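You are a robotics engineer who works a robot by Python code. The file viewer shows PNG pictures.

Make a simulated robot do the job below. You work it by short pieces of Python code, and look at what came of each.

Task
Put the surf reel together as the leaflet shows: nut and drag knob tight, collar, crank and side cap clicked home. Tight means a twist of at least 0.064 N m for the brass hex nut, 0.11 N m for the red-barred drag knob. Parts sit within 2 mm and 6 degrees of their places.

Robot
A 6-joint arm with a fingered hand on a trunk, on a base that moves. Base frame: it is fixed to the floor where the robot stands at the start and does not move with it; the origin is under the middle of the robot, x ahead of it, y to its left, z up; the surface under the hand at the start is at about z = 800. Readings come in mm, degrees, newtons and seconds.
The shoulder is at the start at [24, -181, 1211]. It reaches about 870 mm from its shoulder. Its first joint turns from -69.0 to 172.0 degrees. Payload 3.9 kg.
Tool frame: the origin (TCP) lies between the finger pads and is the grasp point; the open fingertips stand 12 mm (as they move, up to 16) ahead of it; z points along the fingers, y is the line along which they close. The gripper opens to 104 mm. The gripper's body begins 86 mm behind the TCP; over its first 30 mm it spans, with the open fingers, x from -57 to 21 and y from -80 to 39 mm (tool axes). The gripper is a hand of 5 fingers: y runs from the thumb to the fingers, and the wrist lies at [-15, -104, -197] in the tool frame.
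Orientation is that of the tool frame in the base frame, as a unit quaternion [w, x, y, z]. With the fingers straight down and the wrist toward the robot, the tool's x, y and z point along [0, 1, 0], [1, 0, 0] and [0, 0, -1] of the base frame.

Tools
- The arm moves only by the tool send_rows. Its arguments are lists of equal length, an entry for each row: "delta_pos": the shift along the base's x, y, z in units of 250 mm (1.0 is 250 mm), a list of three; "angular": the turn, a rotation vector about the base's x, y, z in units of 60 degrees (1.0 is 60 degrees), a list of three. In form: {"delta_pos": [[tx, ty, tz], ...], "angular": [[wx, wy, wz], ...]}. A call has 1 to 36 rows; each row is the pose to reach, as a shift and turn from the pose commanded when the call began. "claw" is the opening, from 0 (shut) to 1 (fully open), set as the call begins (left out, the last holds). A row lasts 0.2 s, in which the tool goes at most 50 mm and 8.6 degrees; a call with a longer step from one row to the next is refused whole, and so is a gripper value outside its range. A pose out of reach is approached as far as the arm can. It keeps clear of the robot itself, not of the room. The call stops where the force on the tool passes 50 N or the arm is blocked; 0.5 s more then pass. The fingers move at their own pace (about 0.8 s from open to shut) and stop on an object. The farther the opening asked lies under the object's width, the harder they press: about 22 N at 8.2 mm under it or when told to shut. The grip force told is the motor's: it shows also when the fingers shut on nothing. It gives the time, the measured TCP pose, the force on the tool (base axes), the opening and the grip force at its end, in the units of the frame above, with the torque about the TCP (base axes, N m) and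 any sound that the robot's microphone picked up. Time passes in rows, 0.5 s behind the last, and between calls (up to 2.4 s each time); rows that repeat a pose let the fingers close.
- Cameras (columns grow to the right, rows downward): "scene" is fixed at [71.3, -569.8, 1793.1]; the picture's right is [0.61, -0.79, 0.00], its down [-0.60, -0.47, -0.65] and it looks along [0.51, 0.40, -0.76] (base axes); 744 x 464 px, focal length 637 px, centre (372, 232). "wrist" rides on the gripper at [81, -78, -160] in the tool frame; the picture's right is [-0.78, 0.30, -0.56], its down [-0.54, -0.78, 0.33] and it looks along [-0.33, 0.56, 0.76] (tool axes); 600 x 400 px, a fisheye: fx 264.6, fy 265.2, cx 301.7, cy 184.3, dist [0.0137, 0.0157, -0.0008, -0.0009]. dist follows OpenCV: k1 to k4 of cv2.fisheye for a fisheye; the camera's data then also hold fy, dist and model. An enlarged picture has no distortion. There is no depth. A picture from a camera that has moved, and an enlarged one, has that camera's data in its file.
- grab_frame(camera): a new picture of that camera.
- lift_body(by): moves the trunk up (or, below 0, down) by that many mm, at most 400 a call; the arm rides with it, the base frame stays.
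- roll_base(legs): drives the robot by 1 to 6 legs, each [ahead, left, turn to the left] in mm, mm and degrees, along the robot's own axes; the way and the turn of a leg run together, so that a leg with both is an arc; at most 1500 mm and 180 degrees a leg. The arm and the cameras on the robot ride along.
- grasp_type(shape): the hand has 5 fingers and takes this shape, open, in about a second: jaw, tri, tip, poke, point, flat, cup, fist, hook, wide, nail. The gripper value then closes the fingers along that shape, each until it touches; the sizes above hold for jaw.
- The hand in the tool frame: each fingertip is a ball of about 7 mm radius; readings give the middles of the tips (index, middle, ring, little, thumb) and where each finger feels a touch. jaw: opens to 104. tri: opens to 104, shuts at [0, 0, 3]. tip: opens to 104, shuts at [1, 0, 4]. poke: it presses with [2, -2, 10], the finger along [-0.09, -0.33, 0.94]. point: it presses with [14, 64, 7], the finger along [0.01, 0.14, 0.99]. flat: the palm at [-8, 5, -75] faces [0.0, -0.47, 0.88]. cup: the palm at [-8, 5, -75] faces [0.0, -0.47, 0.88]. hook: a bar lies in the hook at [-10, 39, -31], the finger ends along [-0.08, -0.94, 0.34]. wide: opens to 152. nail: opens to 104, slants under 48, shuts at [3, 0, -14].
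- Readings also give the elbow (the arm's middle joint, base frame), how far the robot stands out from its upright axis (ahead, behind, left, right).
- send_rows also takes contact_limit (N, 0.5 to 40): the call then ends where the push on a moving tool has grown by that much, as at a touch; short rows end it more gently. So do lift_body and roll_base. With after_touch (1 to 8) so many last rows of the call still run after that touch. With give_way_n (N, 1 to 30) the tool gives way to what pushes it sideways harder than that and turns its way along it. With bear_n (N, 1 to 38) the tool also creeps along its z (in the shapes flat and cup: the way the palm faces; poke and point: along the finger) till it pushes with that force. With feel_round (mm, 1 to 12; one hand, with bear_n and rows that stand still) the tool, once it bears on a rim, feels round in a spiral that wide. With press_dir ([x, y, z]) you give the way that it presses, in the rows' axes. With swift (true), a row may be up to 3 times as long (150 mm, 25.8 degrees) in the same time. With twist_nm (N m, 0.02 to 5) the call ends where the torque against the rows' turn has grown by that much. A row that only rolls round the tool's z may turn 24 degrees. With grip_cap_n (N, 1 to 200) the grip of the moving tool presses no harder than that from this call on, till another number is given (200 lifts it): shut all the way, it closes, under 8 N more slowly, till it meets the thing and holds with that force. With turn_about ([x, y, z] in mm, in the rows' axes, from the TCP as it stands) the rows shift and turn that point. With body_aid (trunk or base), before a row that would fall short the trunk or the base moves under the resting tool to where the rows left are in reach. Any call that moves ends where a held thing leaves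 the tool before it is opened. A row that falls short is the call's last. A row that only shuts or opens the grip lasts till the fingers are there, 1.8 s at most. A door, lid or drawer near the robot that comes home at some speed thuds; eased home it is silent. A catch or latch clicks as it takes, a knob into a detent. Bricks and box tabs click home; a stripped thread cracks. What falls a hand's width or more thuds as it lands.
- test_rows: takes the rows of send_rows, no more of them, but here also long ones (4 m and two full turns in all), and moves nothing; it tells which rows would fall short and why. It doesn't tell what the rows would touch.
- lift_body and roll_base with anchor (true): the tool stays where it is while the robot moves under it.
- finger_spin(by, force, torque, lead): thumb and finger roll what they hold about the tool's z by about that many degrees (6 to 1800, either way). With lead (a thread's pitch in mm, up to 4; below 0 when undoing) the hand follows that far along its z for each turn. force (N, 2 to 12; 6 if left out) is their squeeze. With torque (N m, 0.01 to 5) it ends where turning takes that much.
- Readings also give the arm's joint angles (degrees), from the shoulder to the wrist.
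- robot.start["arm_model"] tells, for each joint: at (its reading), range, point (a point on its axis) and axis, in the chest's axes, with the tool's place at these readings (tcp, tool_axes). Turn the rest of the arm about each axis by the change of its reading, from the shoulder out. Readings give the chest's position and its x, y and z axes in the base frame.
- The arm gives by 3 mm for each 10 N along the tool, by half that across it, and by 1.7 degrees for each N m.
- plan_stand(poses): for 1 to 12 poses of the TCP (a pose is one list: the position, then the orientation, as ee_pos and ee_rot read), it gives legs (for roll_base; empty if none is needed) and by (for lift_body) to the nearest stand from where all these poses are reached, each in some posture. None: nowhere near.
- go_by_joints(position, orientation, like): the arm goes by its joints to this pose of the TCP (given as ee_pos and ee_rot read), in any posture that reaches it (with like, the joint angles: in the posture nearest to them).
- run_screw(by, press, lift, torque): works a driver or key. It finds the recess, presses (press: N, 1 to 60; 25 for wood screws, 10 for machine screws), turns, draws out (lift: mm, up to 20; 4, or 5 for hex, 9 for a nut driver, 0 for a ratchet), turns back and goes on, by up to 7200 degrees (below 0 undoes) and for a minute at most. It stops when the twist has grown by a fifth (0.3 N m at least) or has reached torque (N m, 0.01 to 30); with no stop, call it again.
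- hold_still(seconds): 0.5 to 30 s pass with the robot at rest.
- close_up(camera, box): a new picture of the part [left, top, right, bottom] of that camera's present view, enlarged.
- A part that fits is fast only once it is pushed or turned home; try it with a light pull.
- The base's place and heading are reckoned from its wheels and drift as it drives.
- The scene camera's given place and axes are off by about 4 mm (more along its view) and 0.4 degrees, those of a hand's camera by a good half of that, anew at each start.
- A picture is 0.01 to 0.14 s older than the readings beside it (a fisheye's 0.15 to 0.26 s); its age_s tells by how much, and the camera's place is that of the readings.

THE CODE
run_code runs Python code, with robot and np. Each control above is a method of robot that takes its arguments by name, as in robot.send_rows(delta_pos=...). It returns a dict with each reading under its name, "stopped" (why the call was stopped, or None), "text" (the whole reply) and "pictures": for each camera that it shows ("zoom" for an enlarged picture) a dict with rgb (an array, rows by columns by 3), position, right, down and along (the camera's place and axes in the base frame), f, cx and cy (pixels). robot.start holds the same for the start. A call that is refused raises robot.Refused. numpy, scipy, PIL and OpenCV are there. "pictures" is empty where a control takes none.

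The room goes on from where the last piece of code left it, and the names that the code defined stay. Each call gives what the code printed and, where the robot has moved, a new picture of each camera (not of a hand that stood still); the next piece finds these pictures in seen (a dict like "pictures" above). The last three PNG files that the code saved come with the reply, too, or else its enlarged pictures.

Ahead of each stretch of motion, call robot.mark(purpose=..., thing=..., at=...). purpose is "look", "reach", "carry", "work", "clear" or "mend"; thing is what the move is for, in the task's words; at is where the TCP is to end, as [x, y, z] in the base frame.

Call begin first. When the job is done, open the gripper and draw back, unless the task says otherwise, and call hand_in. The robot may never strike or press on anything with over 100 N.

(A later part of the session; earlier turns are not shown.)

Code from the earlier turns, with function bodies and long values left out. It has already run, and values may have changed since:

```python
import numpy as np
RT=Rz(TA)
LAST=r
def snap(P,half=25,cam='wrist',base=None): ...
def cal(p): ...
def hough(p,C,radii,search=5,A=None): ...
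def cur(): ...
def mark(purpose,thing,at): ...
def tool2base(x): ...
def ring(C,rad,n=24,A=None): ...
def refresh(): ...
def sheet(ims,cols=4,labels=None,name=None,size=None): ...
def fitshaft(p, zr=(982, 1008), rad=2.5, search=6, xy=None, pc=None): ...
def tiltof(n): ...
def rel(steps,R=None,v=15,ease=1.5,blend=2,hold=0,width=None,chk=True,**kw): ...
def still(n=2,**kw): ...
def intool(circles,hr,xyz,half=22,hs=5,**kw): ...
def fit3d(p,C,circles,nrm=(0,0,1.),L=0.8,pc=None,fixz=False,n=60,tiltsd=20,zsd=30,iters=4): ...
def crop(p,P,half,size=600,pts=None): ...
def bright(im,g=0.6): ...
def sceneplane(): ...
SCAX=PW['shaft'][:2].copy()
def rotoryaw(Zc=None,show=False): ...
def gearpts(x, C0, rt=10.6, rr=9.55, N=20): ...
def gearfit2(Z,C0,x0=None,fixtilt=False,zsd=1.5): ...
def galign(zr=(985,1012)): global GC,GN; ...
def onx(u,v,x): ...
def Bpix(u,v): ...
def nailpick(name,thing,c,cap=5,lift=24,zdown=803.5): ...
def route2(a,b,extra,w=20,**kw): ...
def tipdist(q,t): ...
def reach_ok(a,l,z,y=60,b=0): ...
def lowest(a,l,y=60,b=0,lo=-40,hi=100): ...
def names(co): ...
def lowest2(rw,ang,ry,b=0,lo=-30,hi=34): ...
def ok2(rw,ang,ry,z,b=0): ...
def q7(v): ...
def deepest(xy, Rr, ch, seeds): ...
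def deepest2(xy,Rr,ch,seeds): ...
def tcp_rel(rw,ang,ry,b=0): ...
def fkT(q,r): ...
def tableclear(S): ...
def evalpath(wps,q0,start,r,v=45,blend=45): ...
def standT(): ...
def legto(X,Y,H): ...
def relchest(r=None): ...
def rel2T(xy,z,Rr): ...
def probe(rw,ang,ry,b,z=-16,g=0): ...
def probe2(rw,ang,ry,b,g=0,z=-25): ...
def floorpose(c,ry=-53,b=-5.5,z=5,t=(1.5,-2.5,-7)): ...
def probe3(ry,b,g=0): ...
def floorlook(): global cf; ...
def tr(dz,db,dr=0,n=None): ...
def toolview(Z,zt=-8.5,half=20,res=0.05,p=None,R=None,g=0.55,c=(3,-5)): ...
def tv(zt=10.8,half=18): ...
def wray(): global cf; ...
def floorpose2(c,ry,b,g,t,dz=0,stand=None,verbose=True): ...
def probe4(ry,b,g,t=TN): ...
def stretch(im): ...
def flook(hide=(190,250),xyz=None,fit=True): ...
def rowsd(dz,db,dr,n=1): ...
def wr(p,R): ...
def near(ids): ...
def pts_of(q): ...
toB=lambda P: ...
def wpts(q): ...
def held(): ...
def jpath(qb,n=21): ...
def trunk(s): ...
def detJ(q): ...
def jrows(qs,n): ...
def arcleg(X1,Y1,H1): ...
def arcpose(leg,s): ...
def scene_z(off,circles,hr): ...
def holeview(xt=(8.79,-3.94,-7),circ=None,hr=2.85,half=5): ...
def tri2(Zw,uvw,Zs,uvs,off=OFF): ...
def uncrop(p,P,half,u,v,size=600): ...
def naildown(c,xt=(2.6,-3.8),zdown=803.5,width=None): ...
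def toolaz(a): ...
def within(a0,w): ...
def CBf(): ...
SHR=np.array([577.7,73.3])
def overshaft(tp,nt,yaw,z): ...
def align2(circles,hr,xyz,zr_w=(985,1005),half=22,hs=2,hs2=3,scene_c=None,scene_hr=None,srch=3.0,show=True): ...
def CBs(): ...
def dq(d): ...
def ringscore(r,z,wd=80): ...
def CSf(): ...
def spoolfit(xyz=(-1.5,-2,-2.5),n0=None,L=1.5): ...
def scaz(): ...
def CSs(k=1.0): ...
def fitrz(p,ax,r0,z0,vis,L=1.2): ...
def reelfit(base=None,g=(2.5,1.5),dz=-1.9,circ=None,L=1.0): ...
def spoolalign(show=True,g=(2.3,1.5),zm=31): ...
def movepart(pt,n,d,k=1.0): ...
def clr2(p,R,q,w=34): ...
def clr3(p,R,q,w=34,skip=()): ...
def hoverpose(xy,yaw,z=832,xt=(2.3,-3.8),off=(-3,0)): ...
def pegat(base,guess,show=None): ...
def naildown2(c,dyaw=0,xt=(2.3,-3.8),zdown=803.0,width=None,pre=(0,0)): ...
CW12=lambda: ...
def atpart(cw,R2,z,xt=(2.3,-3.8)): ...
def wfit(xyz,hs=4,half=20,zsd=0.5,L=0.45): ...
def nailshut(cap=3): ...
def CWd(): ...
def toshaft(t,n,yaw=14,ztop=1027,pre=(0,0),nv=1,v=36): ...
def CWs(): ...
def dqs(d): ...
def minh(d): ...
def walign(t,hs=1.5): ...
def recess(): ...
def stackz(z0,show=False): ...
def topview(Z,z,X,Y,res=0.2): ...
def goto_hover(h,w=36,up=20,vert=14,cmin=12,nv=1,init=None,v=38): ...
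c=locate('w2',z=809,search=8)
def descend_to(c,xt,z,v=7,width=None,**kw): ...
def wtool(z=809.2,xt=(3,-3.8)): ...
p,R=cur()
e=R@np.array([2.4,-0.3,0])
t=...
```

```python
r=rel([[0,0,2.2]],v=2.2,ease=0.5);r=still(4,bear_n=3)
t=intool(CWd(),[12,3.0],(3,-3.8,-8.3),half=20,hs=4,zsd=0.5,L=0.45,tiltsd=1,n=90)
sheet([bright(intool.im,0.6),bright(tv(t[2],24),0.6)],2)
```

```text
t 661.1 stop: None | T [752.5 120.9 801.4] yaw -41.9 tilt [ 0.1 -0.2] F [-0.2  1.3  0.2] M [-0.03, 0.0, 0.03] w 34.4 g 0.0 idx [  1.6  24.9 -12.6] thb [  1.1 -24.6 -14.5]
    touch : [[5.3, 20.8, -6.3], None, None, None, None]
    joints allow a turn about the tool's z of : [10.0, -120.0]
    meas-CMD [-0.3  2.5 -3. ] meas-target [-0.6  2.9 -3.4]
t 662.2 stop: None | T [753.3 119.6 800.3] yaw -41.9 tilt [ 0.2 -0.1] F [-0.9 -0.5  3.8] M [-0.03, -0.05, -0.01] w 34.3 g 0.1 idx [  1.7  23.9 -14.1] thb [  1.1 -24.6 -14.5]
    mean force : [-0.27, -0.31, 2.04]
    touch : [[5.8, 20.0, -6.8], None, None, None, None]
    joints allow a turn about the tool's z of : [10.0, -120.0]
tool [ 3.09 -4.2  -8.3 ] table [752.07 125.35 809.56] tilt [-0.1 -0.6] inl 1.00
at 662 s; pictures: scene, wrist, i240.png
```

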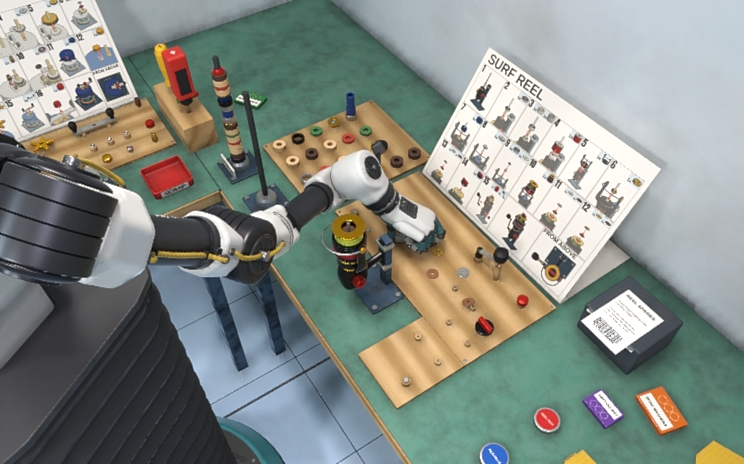

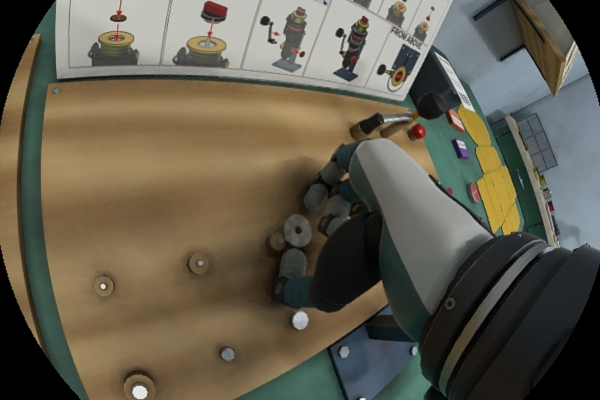

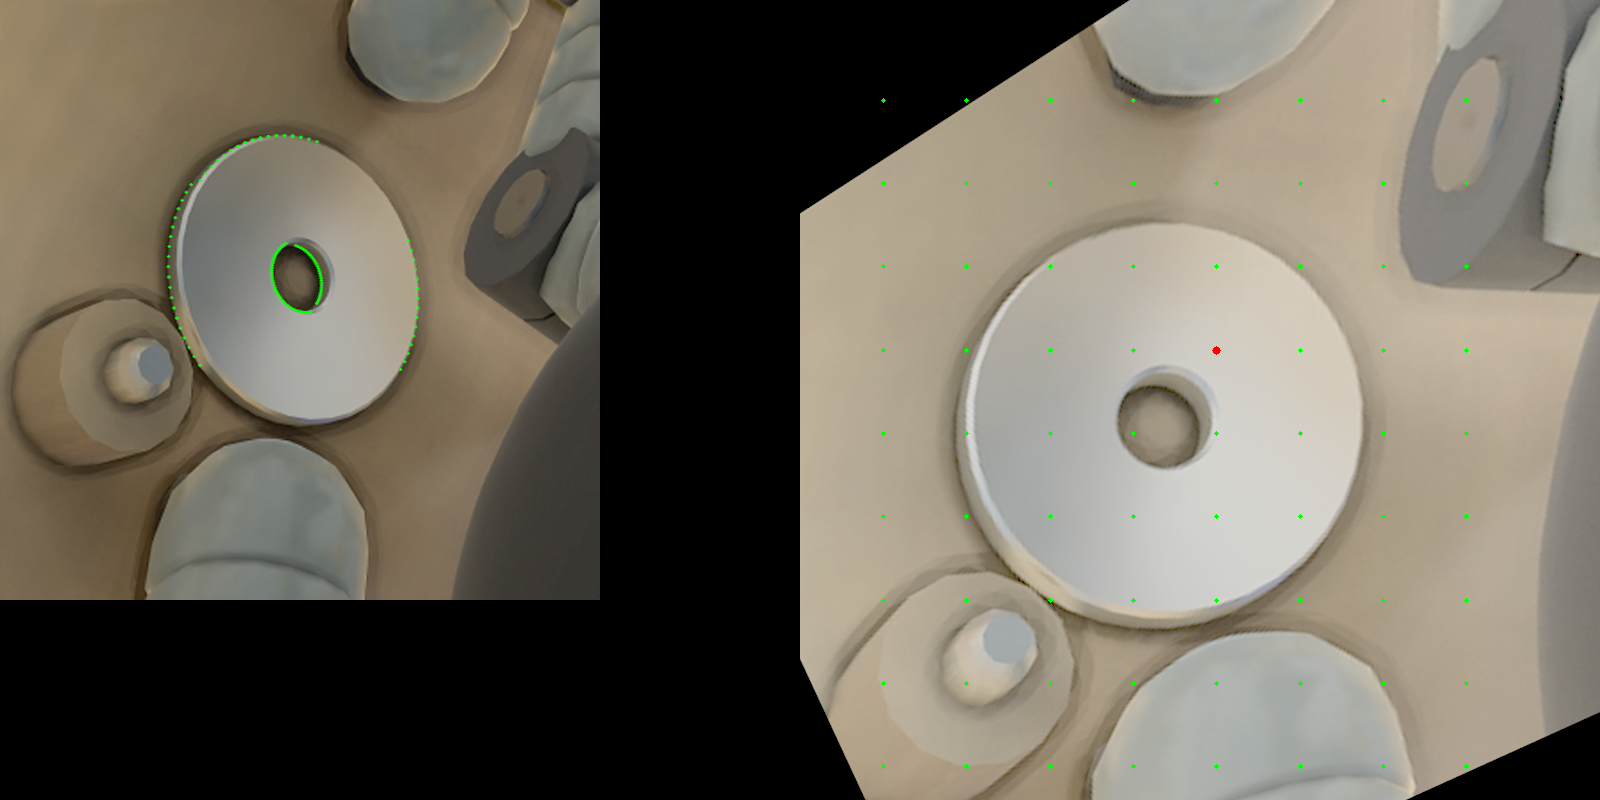

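```python
r=nailshut(3);mark('carry','steel washer',np.r_[SHR,1017])
r=rel([[0,0,24]],v=8,ease=1,hold=1)
t=intool(CWd(),[12,3.0],(5,-5,-8.4),half=20,hs=6,zsd=0.5,L=0.5,n=90);print(fit3d.scale)
sheet([bright(intool.im,0.6),bright(tv(t[2],24),0.6)],2)
```

```text
t 663.1 stop: None | T [753.8 119.7 800.5] yaw -41.9 tilt [ 0.2 -0.1] F [ 0.7 -0.2  3. ] M [-0.03, -0.03, -0.04] w 21.9 g 0.0 idx [  3.8  15.5 -14.5] thb [  1.8 -20.8 -15.6]
    mean force : [0.52, -1.11, 3.36]
    touch : [[7.9, 10.9, -6.9], None, None, None, [1.0, -21.7, -7.3]]
    joints allow a turn about the tool's z of : [10.0, -120.0]
t 664.3 stop: None | T [752.7 120.8 822.6] yaw -41.9 tilt [ 0.1 -0.2] F [-0.6  0.4 -0.6] M [-0.01, 0.01, 0.03] w 15.6 g 2.4 idx [  2.3  12.5 -12.8] thb [  1.9 -20.2 -14.3]
    touch : [[1.9, 7.6, -6.7], None, None, None, [0.9, -14.6, -7.8]]
    joints allow a turn about the tool's z of : [20.0, -130.0]
    meas-CMD [-0.1  2.5 -5.8] meas-target [-1.2  1.2 -1.9]
tool [ 4.94 -7.5  -8.4 ] table [749.5  128.52 830.97] tilt [2.9 1.9] inl 0.91
0.959816880940074
at 664 s; pictures: scene, wrist, i241.png
```

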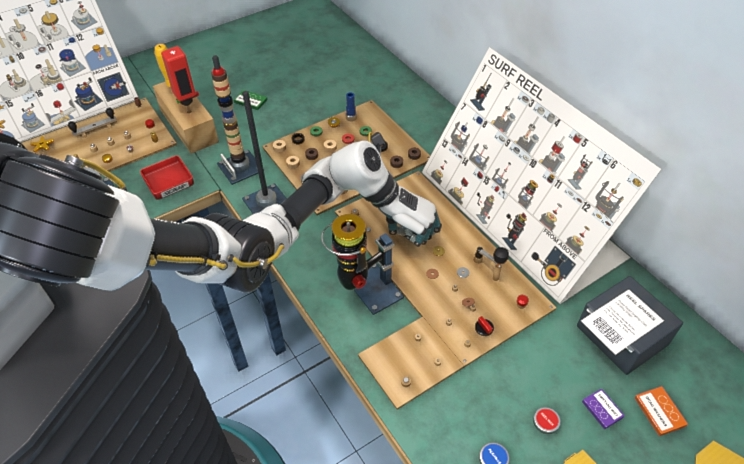

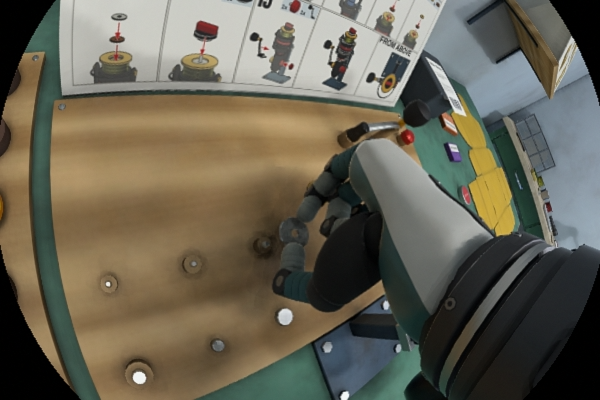

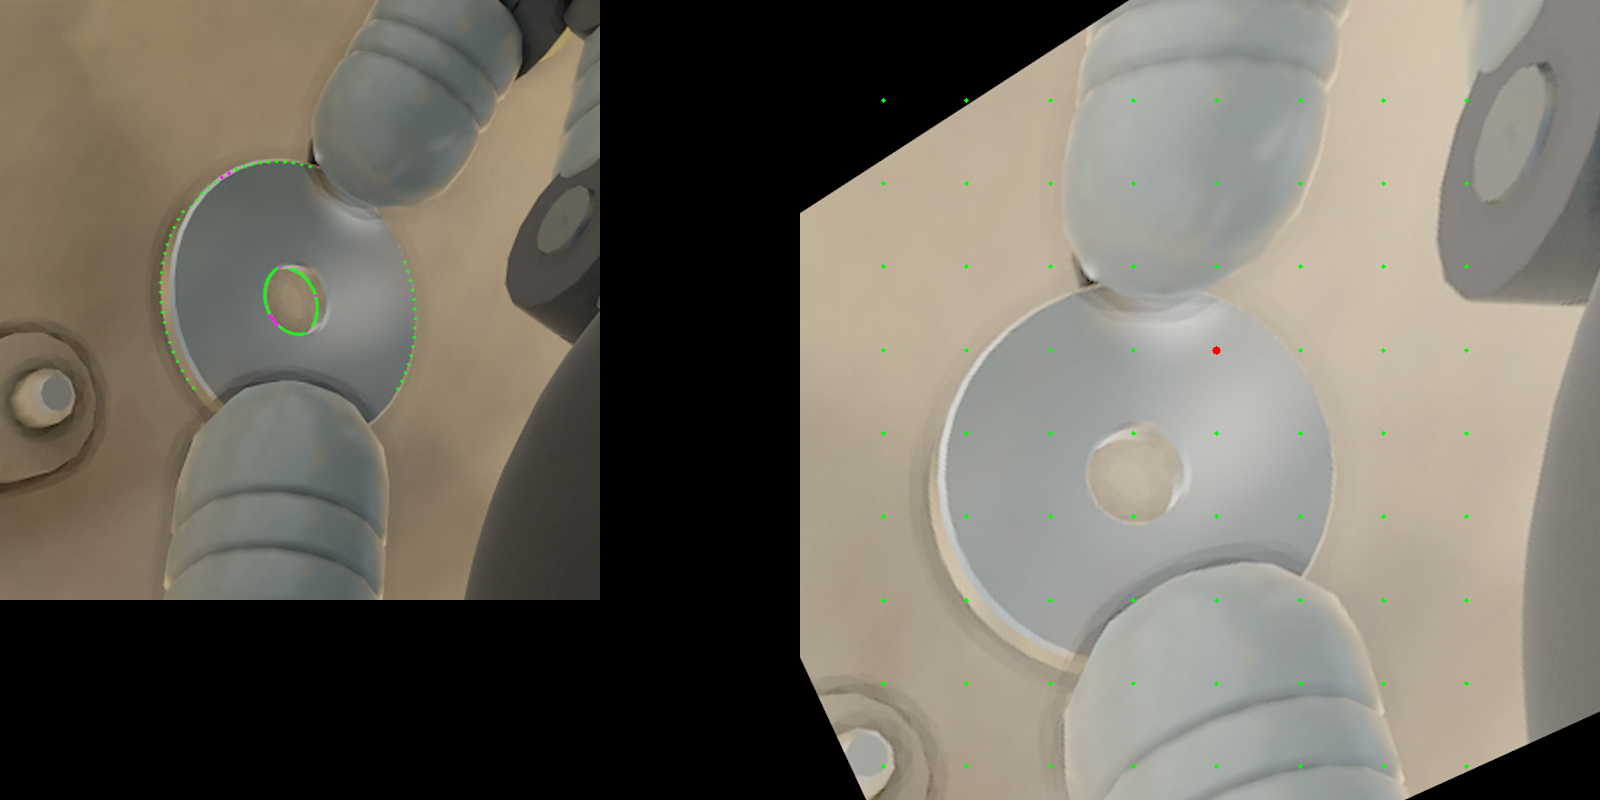

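```python
t=intool(CWd(),[12,3.0],(4.5,-7,-7.7),half=20,hs=3,zsd=0.5,L=0.5,n=90)
r=toshaft(t,intool.n,pre=(-1.6,0.6),ztop=1027.5)
off=walign(t,hs=2.5)
```

```text
tool [ 4.6  -7.17 -7.7 ] table [749.51 128.05 830.26] tilt [2.8 1.9] inl 0.87
route [[609.0, 91.0, 1072.0, -1.0]] len 469 pen 2 margin 8 clear 6 q2max 27
check: rows 18 margin 8 clearance 18 ('rotor', 41) step 13 q [ -8.  26.   0. 135.   8. -91.  36.]
t 668.6 stop: None | T [ 584.8   71.5 1020.6] yaw 13.7 tilt [0.2 2. ] F [-0.8  0.4 -0.2] M [0.01, 0.0, -0.01] w 15.9 g 2.9 idx [  2.3  12.5 -12.8] thb [  1.9 -20.2 -14.3]
    touch : [[1.5, 8.1, -6.8], None, None, None, [0.6, -15.2, -7.0]]
    joints allow a turn about the tool's z of : [60.0, -40.0]
    meas-CMD [-0.4  1.5 -4.9] meas-target [0.6 0.  0.9]
part [ 576.82   74.94 1028.23] tilt [-0.   0.1] inl 0.80 scale 0.985 tool [ 4.72 -7.03 -7.69]
  wrist lat -0.80 (r 2.50) scene lat 0.64 inl 0.98 part minus shaft [-0.94 -0.39  0.  ] z by scene 1028.0 shaft [577.8  75.3]
at 669 s; pictures: scene, wrist, i242.png
```

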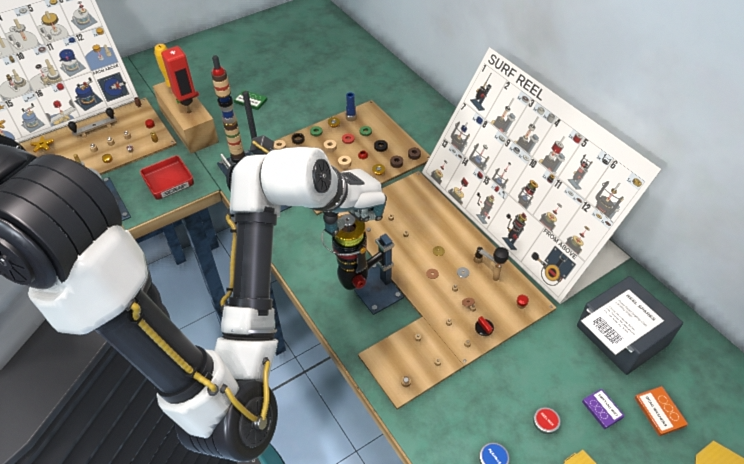

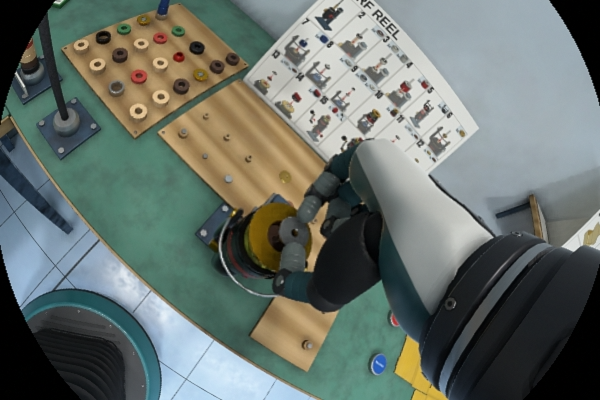

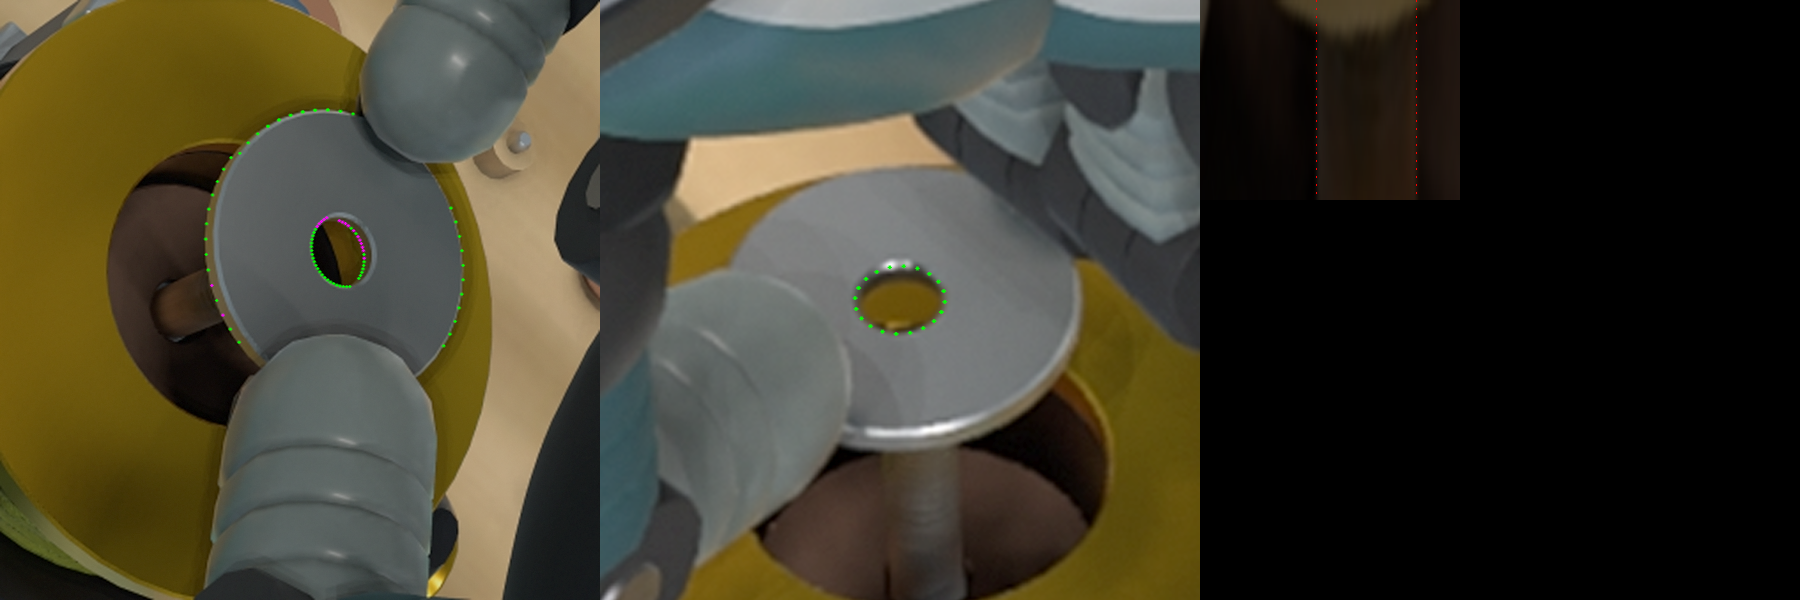

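```python
def rimlat(Zf,zt=1009.8):
    cam=toolaz(-45)
    C0=hough(cal(Zf),RT@np.r_[SHR+[0.5,1],zt],[12.6,27.2],3.5)
    c,n,inl,o=fit3d(Zf,C0,[(12.6,0,within(cam+10,70)),(12.6,0,within(cam+10,50)),(27.2,0,within(cam+60,40))],fixz=True,tiltsd=0.5,L=0.6,n=90)
    return c,inl,o
RIMOFF=[0.0]
def walign2(t,zt=None,shaft=False,hs=2,zr=(999.5,1004.5),circ=None,sc=None,hr=None,shr=None):
    base=refresh();p,R=cur();C=tool2base(t)
    Zf=snap(C-[0,0,8],30,base=base);Zc=snap(C-[0,0,10],30,'scene')
    C0=hough(cal(Zf),C,hr or [12,3.0],hs);cw,nw,inl,o1=fit3d(Zf,C0,circ or CWd(),zsd=0.5,L=0.5,n=90)
    t=R.T@(RT.T@cw-p);print('part',(RT.T@cw).round(2),'tilt',tiltof(nw),'inl %.2f'%inl,'tool',t.round(2))
    cr,inlr,o2=rimlat(Zf);d=cr-np.array(cal(Zf)['position']);d[2]=0;d/=np.linalg.norm(d);n1=np.array([-d[1],d[0],0])
    if shaft:
        s1=fitshaft(Zf,zr,2.5,search=2,xy=(RT.T@cr)[:2]);print('  shaft-rim lat %.2f (r %.2f) stored %.2f'%(n1@(s1[0]-cr),s1[2],RIMOFF[0]));RIMOFF[0]=n1@(s1[0]-cr)
    dw=n1@(cw-cr)-RIMOFF[0]
    P,n2=sceneplane();guess=np.r_[SCAX+(cw-cr)[:2],cw[2]]
    C0=hough(cal(Zc),guess,shr or [3.0,11.9],3);cs,ns,inl2,o3=fit3d(Zc,C0,sc or CWs(),nw,fixz=True,tiltsd=1)
    ds=n2@(cs-P);off=RT.T@np.r_[np.linalg.solve(np.array([n1[:2],n2[:2]]),[dw,ds]),0]
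    c0=np.array(cal(Zc)['position']);d=cs-c0;s=((P[:2]+(RT@off)[:2]-c0[:2])@d[:2])/(d[:2]@d[:2]);zs=(c0+s*d)[2]
    print('  wrist lat %.2f (rim inl %.2f) scene lat %.2f inl %.2f'%(dw,inlr,ds,inl2),'part minus shaft',off.round(2),'z by scene %.1f'%zs)
    m=(o2!=Zf['rgb']).any(2);o1[m]=o2[m]
    sheet([bright(o1,0.7),bright(crop(Zc,cs,20,600,ring(cs,3,20)),0.8)]+([s1[3]] if shaft else []),3)
    walign2.t=t;walign2.z=zs;walign2.n=RT.T@nw;walign2.c=RT.T@cw
    return off
off=walign2(align2.t,shaft=True)
r=rel([[0.3,0.35,-5]],v=2.5,ease=0.6,hold=1)
off=walign2(walign2.t)
```

```text
part [ 576.82   74.95 1028.23] tilt [0.  0.2] inl 0.91 tool [ 4.72 -7.03 -7.69]
  shaft-rim lat -0.25 (r 2.45) stored 0.00
  wrist lat -0.78 (rim inl 0.94) scene lat 0.64 inl 0.99 part minus shaft [-0.94 -0.38  0.  ] z by scene 1027.9
t 669.3 stop: None | T [ 584.4   70.7 1015.1] yaw 13.7 tilt [0.2 2. ] F [-0.2 -0.1 -0.6] M [0.02, -0.01, 0.0] w 15.9 g 3.4 idx [  2.3  12.5 -12.8] thb [  1.9 -20.2 -14.3]
    touch : [[0.4, 7.8, -6.3], None, None, None, [0.8, -15.2, -6.9]]
    joints allow a turn about the tool's z of : [70.0, -40.0]
    meas-CMD [-1.1  0.4 -5.4] meas-target [-0.7 -1.9 -0.3]
part [ 576.83   74.98 1022.46] tilt [ 0.8 -1. ] inl 0.90 tool [ 4.74 -7.17 -7.69]
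  wrist lat -0.23 (rim inl 0.86) scene lat -0.07 inl 1.00 part minus shaft [-0.05 -0.23  0.  ] z by scene 1022.1
at 669 s; pictures: scene, wrist, i243.png, i244.png
```

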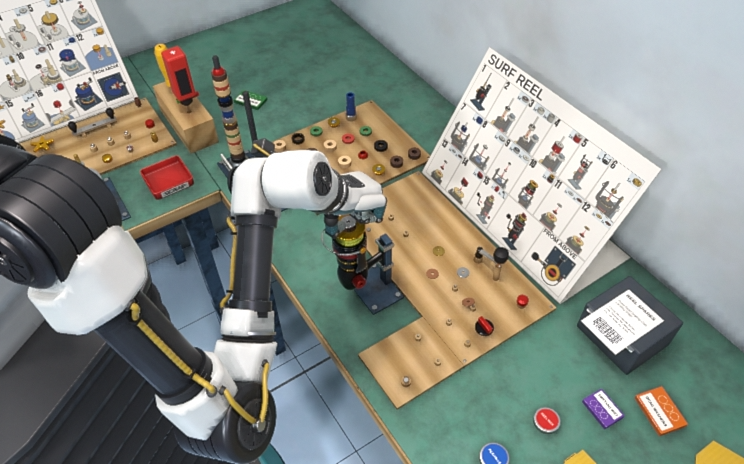

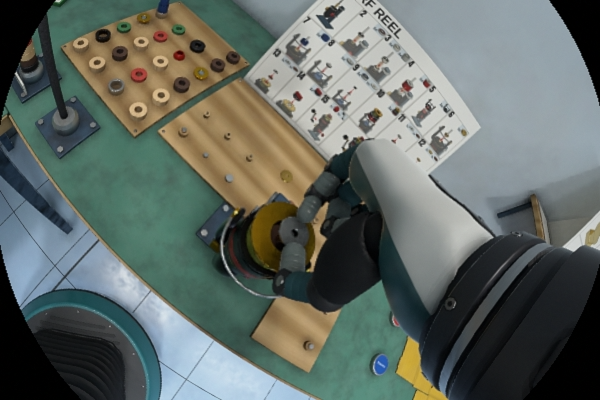

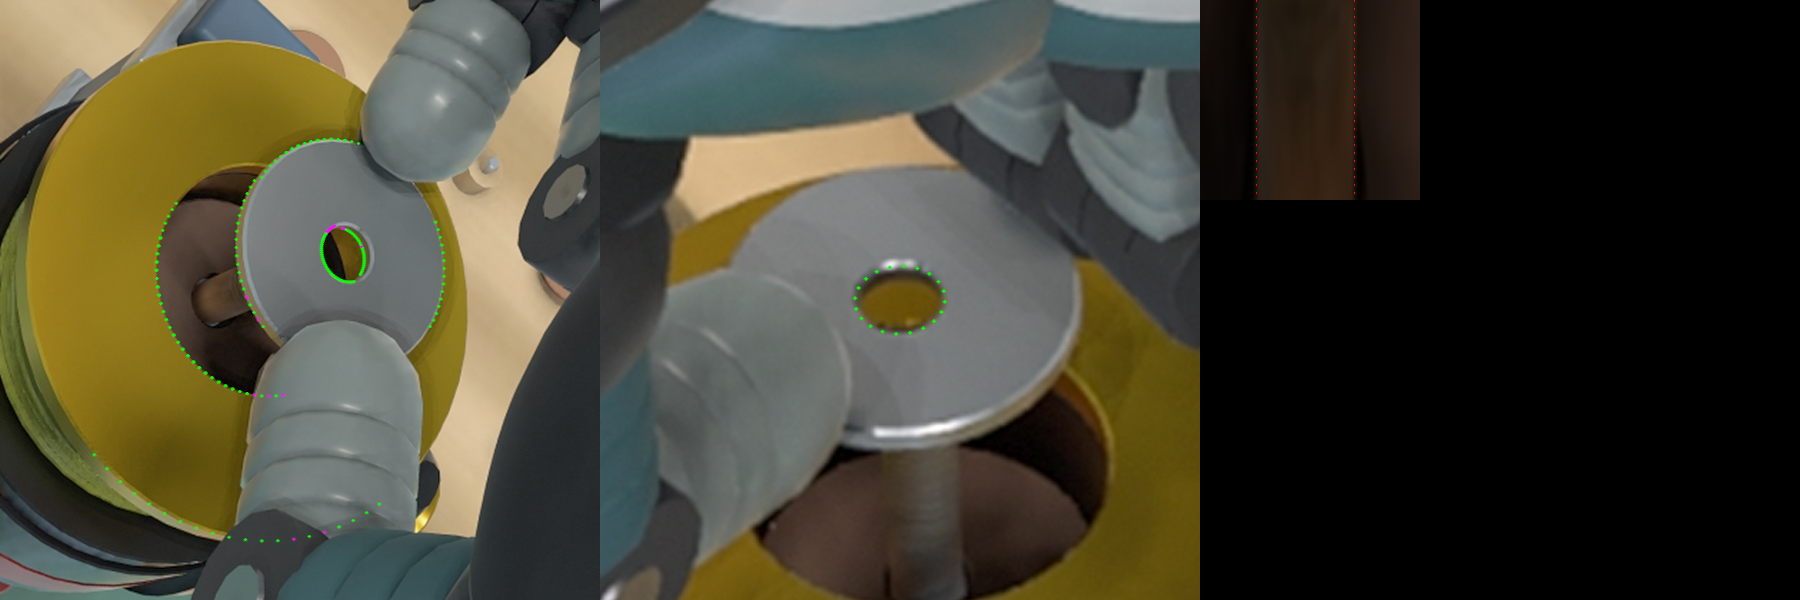

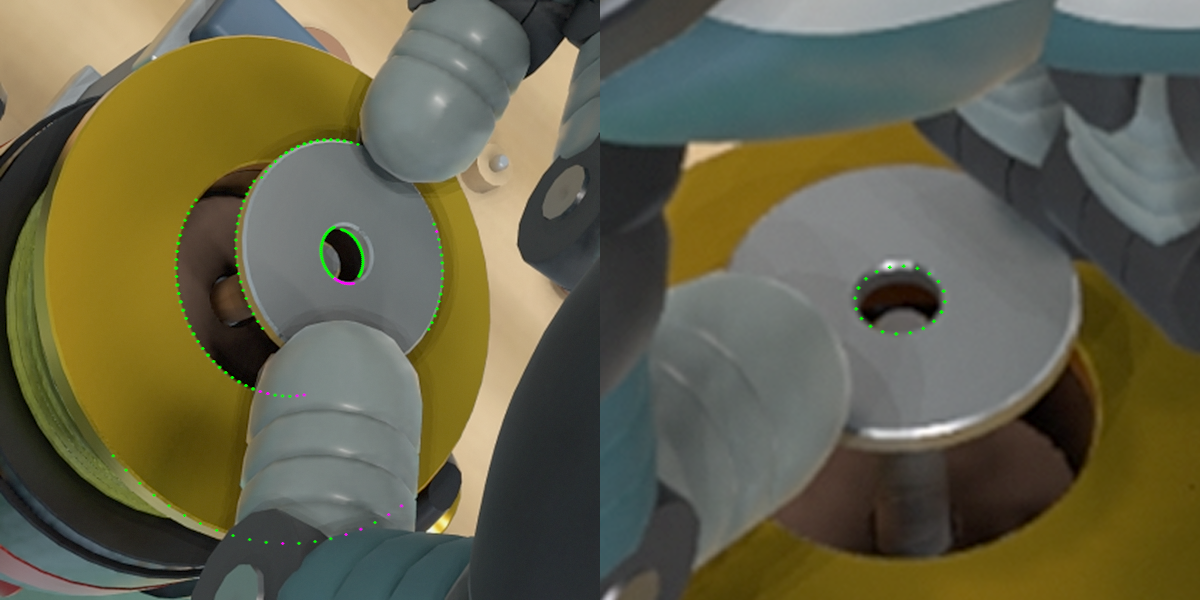

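```python
r=rel([[-0.1,0.15,-3],[-0.4,0.2,-8]],v=2.2,ease=0.5,blend=0.3,contact_limit=3)
recess()
```

```text
t 670.5 stop: stopped in row 3: the force on the tool changed by as much as was asked; the commanded pose now lies on the row's line, as far along as the tool got | T [ 584.9   71.7 1013.4] yaw 13.7 tilt [0.2 2. ] F [ 0.1 -0.1  0.5] M [-0.02, -0.01, -0.01] w 15.9 g 2.8 idx [  2.3  12.5 -12.8] thb [  1.9 -20.2 -14.3]
    touch : [[1.3, 7.6, -7.4], None, None, None, [0.3, -14.8, -6.8]]
    joints allow a turn about the tool's z of : [70.0, -130.0]
    stopped in row 3 : the force on the tool changed by as much as was asked; the commanded pose now lies on the row's line, as far along as the tool got
at 670 s; pictures: scene, wrist, i245.png
```

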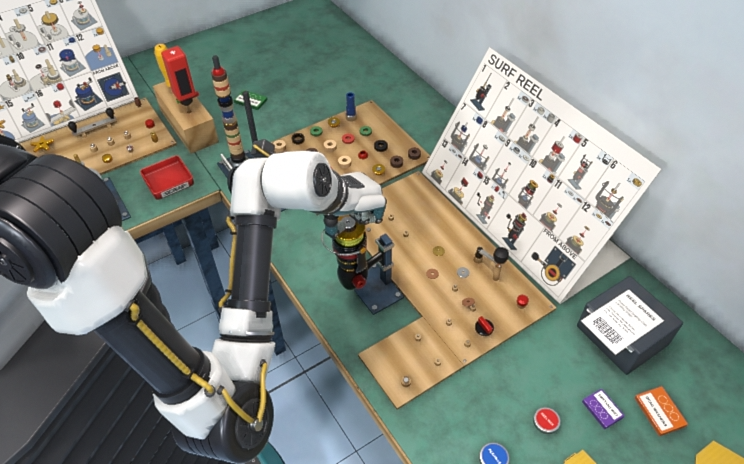

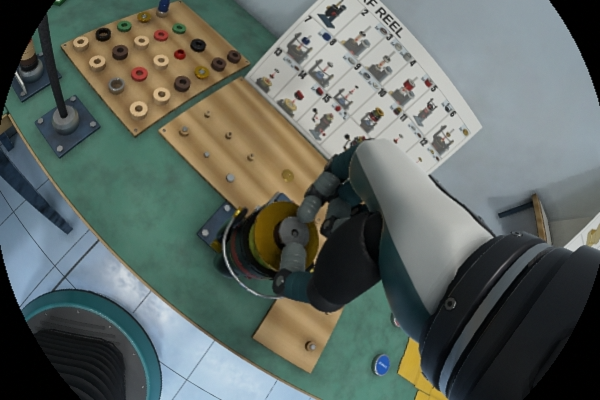

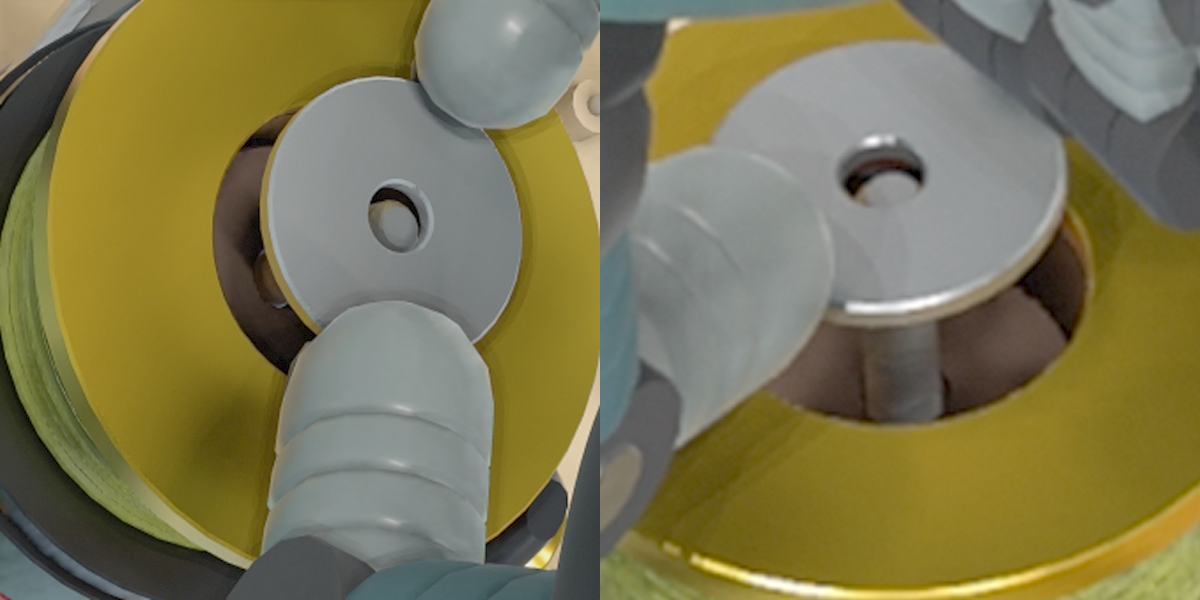

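```python
off=walign2(walign2.t)
base=refresh();C=RT@walign2.c;Zw=snap(C,8,base=base);Zc=snap(np.r_[SCAX,1019],10,'scene')
sheet([bright(crop(Zw,C,6,600),0.8),bright(crop(Zc,np.r_[SCAX,1019],6,600),0.8)],2)
```

```text
part [ 577.59   74.76 1021.7 ] tilt [0.4 0.9] inl 0.91 tool [ 4.53 -7.05 -7.7 ]
  wrist lat 0.62 (rim inl 0.78) scene lat 0.43 inl 0.95 part minus shaft [-0.08  0.75  0.  ] z by scene 1019.9
at 670 s; pictures: i246.png, i247.png
```

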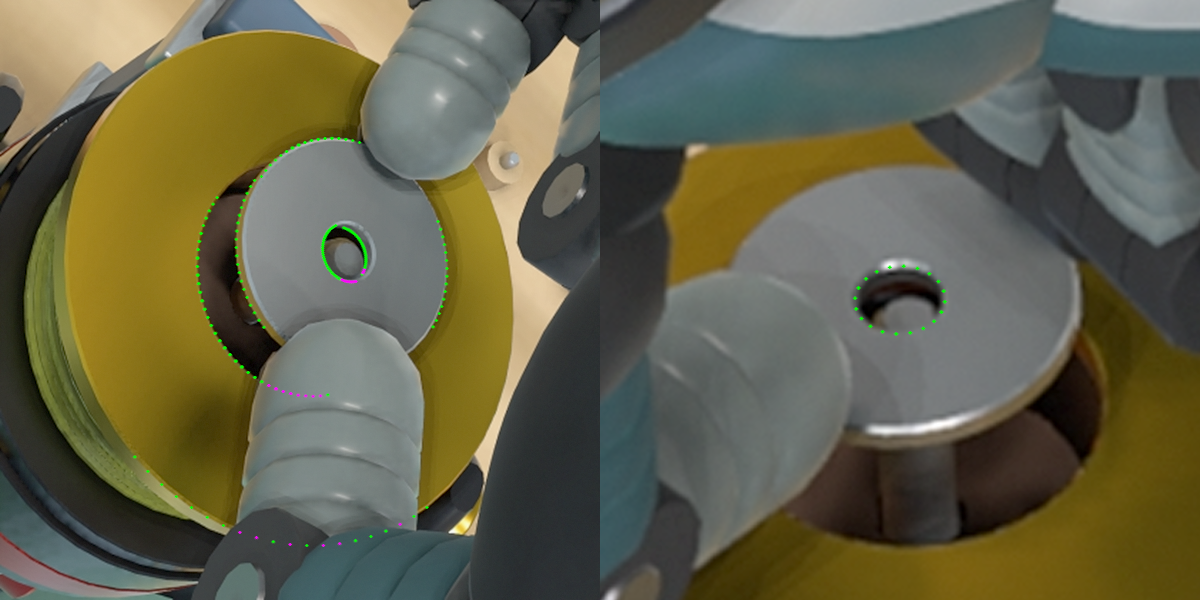

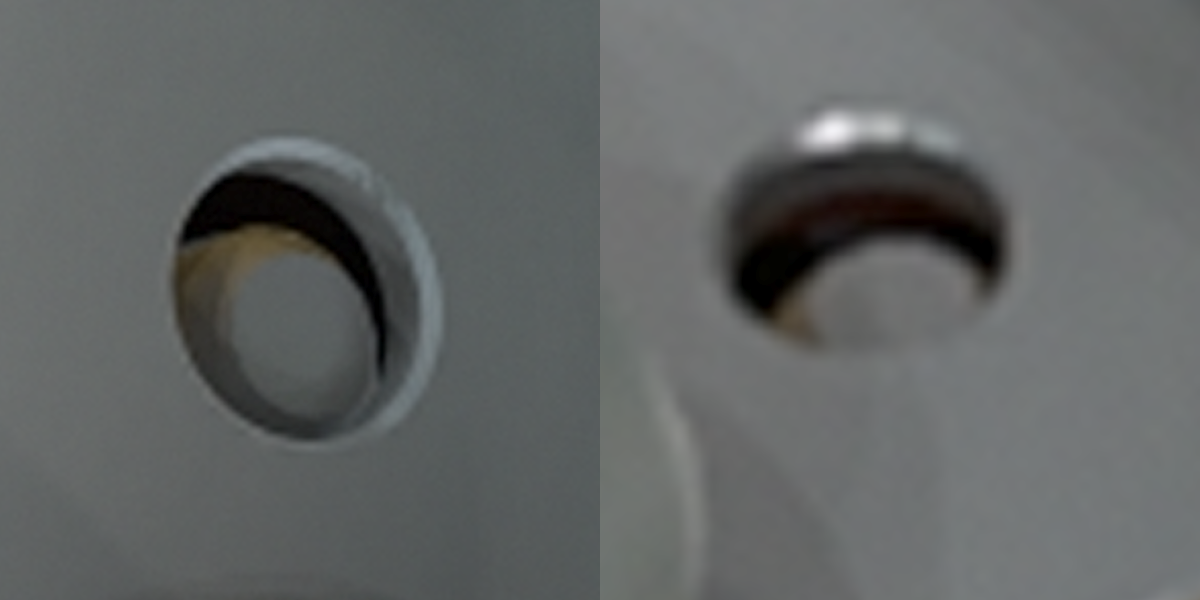

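```python
r=rel([[0,-0.45,0]],v=1,ease=0.3,hold=1)
off=walign2(walign2.t)
def holepics():
    base=refresh();C=RT@walign2.c;Zw=snap(C,8,base=base);Zc=snap(np.r_[SCAX,1019],10,'scene')
    sheet([bright(crop(Zw,C,6,500),0.8),bright(crop(Zc,np.r_[SCAX,1019],6,500),0.8)],2)
holepics()
```

```text
t 670.9 stop: None | T [ 585.    71.9 1013.4] yaw 13.7 tilt [0.2 2. ] F [ 0.1 -0.6 -1. ] M [0.02, 0.0, -0.03] w 15.9 g 2.8 idx [  2.3  12.5 -12.8] thb [  1.9 -20.2 -14.3]
    touch : [[1.7, 7.9, -6.9], None, None, None, [0.7, -15.0, -7.2]]
    joints allow a turn about the tool's z of : [70.0, -60.0]
    meas-CMD [0.1 0.6 0. ] meas-target [-0.5 -0.  -0.5]
part [ 577.6    74.9  1021.73] tilt [0.2 0.8] inl 0.91 tool [ 4.57 -7.05 -7.7 ]
  wrist lat 0.68 (rim inl 0.86) scene lat 0.46 inl 0.98 part minus shaft [-0.08  0.82  0.  ] z by scene 1020.0
at 671 s; pictures: scene, wrist, i248.png, i249.png
```

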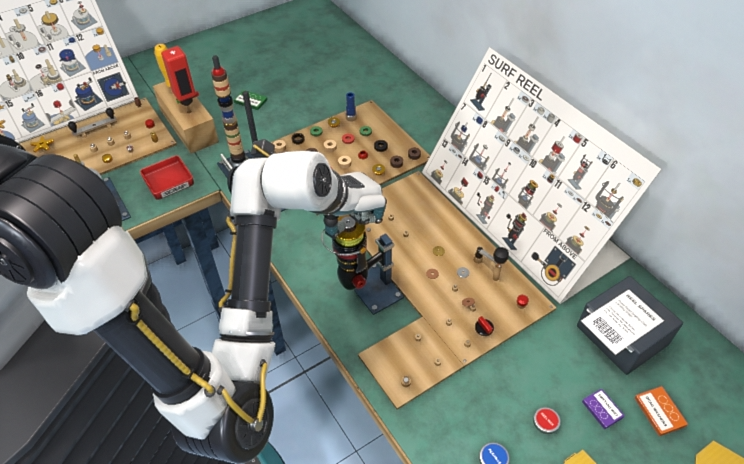

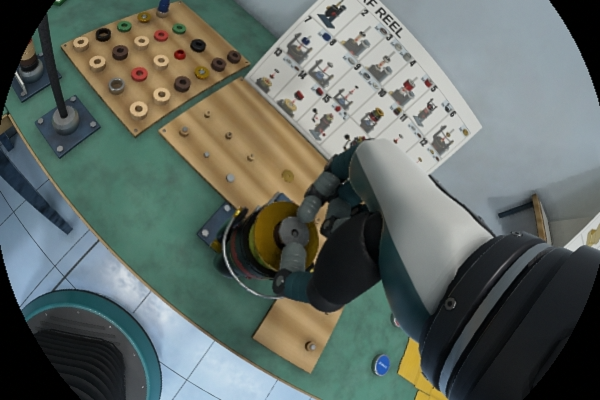

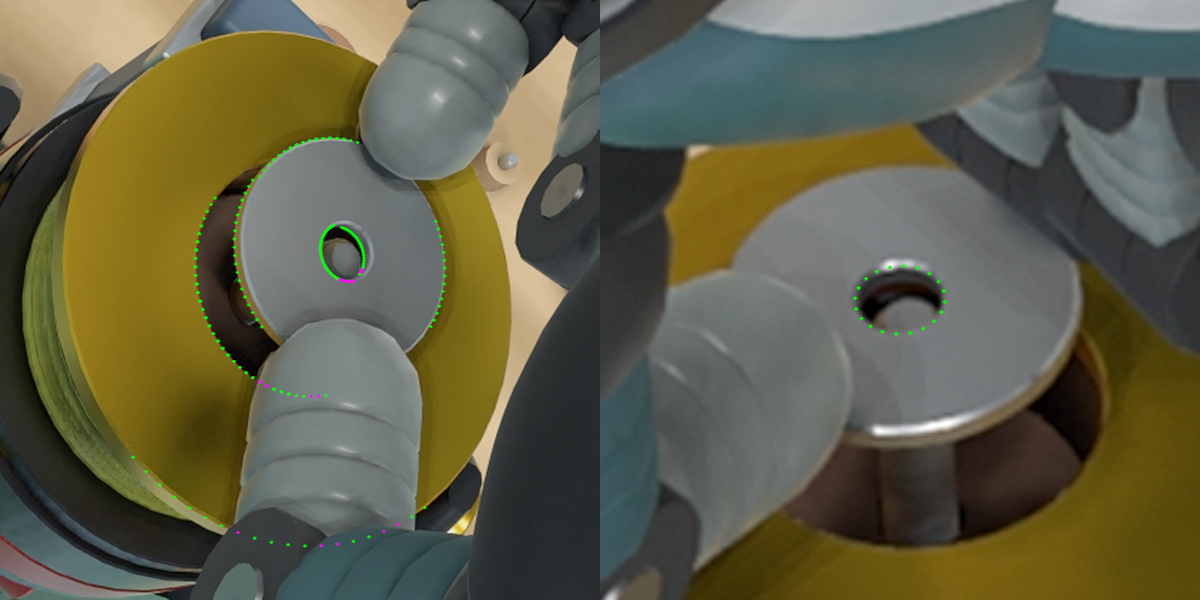

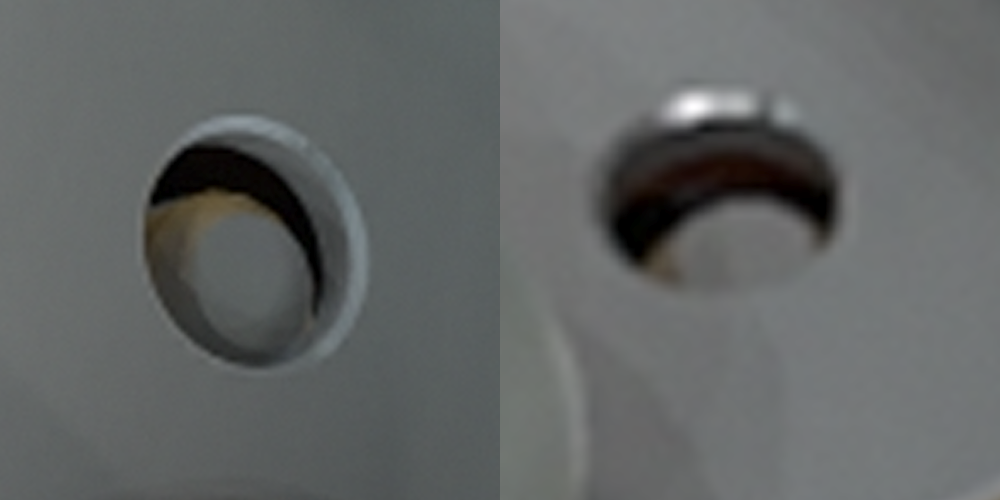

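```python
r=rel([[0,-0.6,-0.4]],v=1,ease=0.3,hold=1)
off=walign2(walign2.t);holepics()
```

```text
t 671.4 stop: None | T [ 585.    71.9 1013.4] yaw 13.7 tilt [0.2 2. ] F [-0.3  0.1  0.5] M [0.03, -0.02, 0.02] w 15.9 g 2.7 idx [  2.3  12.5 -12.8] thb [  1.9 -20.2 -14.3]
    touch : [[1.0, 7.7, -7.3], None, None, None, [0.7, -14.7, -7.2]]
    joints allow a turn about the tool's z of : [70.0, -60.0]
    meas-CMD [0.1 1.2 0.4] meas-target [-0.6  0.1 -0.1]
part [ 577.61   74.85 1021.73] tilt [0.2 0.7] inl 0.90 tool [ 4.53 -7.05 -7.7 ]
  wrist lat 0.69 (rim inl 0.84) scene lat 0.43 inl 0.98 part minus shaft [-0.04  0.81  0.  ] z by scene 1020.0
at 671 s; pictures: scene, wrist, i250.png, i251.png
```

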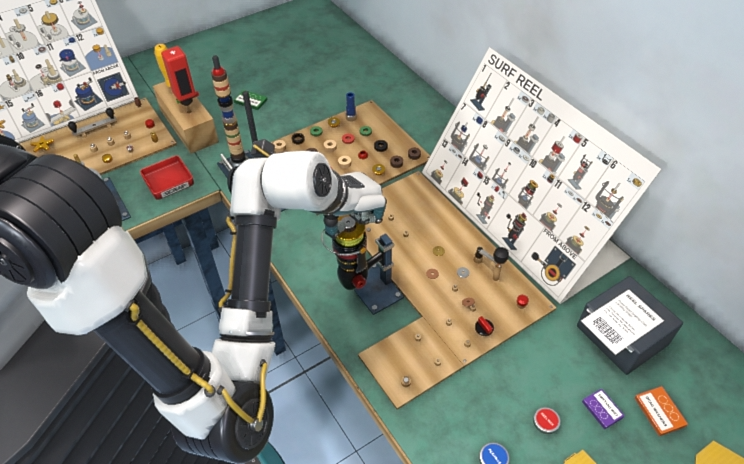

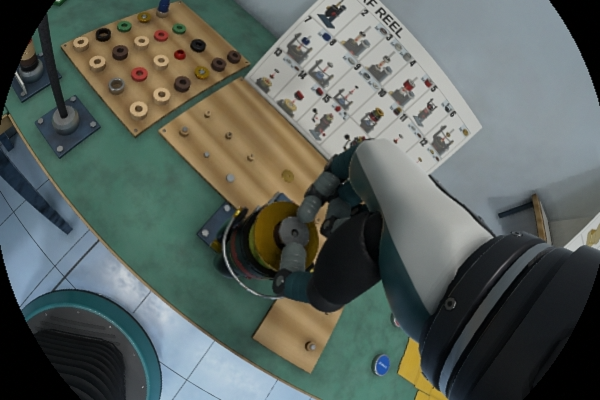

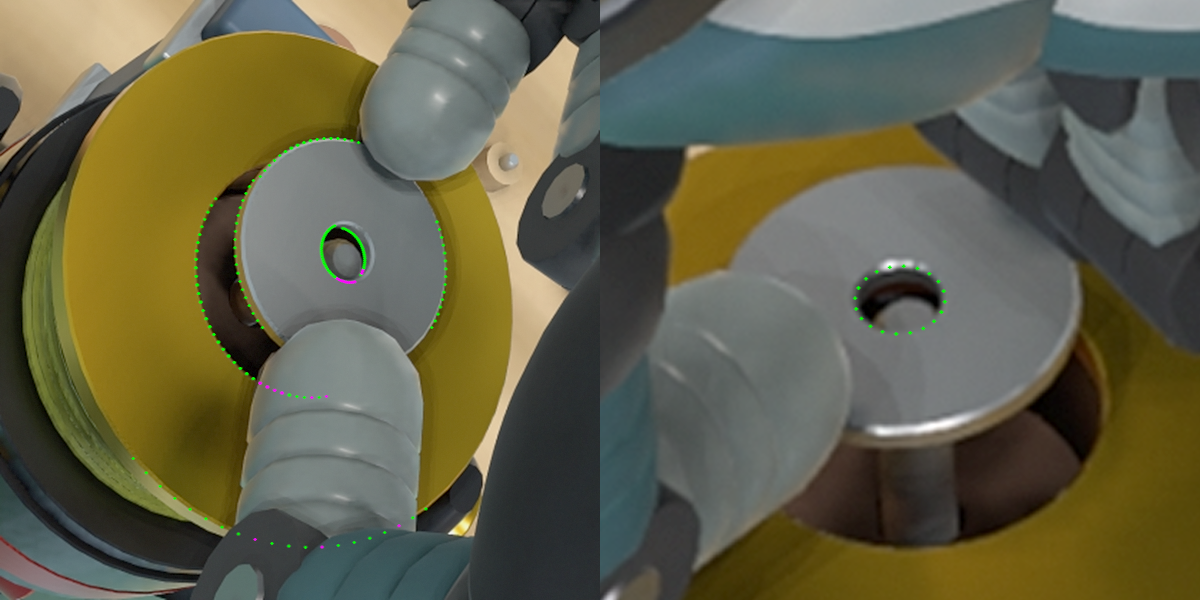

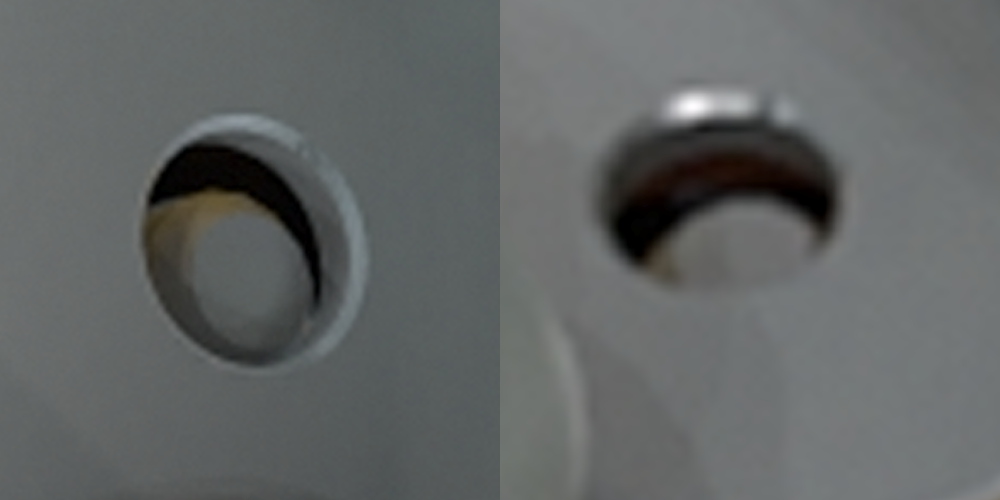

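```python
r=rel([[0,0,-3.0]],v=0.8,ease=0.3,hold=1,contact_limit=3)
off=walign2(walign2.t);holepics()
```

```text
t 672.2 stop: None | T [ 584.7   70.9 1009.7] yaw 13.7 tilt [0.2 2. ] F [ 0.7 -0.4  0. ] M [0.0, -0.01, -0.01] w 16.2 g 3.4 idx [  2.9  12.6 -13.5] thb [  1.9 -20.2 -14.3]
    touch : [[1.0, 7.7, -6.7], None, None, None, [0.2, -15.0, -6.6]]
    joints allow a turn about the tool's z of : [70.0, -130.0]
    meas-CMD [-0.2  0.2 -0.3] meas-target [-0.9 -1.5 -1.2]
part [ 576.86   75.68 1018.47] tilt [-1.1  1.4] inl 0.81 tool [ 4.67 -6.98 -7.7 ]
  wrist lat -0.05 (rim inl 0.90) scene lat 0.29 inl 0.95 part minus shaft [-0.28  0.1   0.  ] z by scene 1017.6
at 672 s; pictures: scene, wrist, i252.png, i253.png
```

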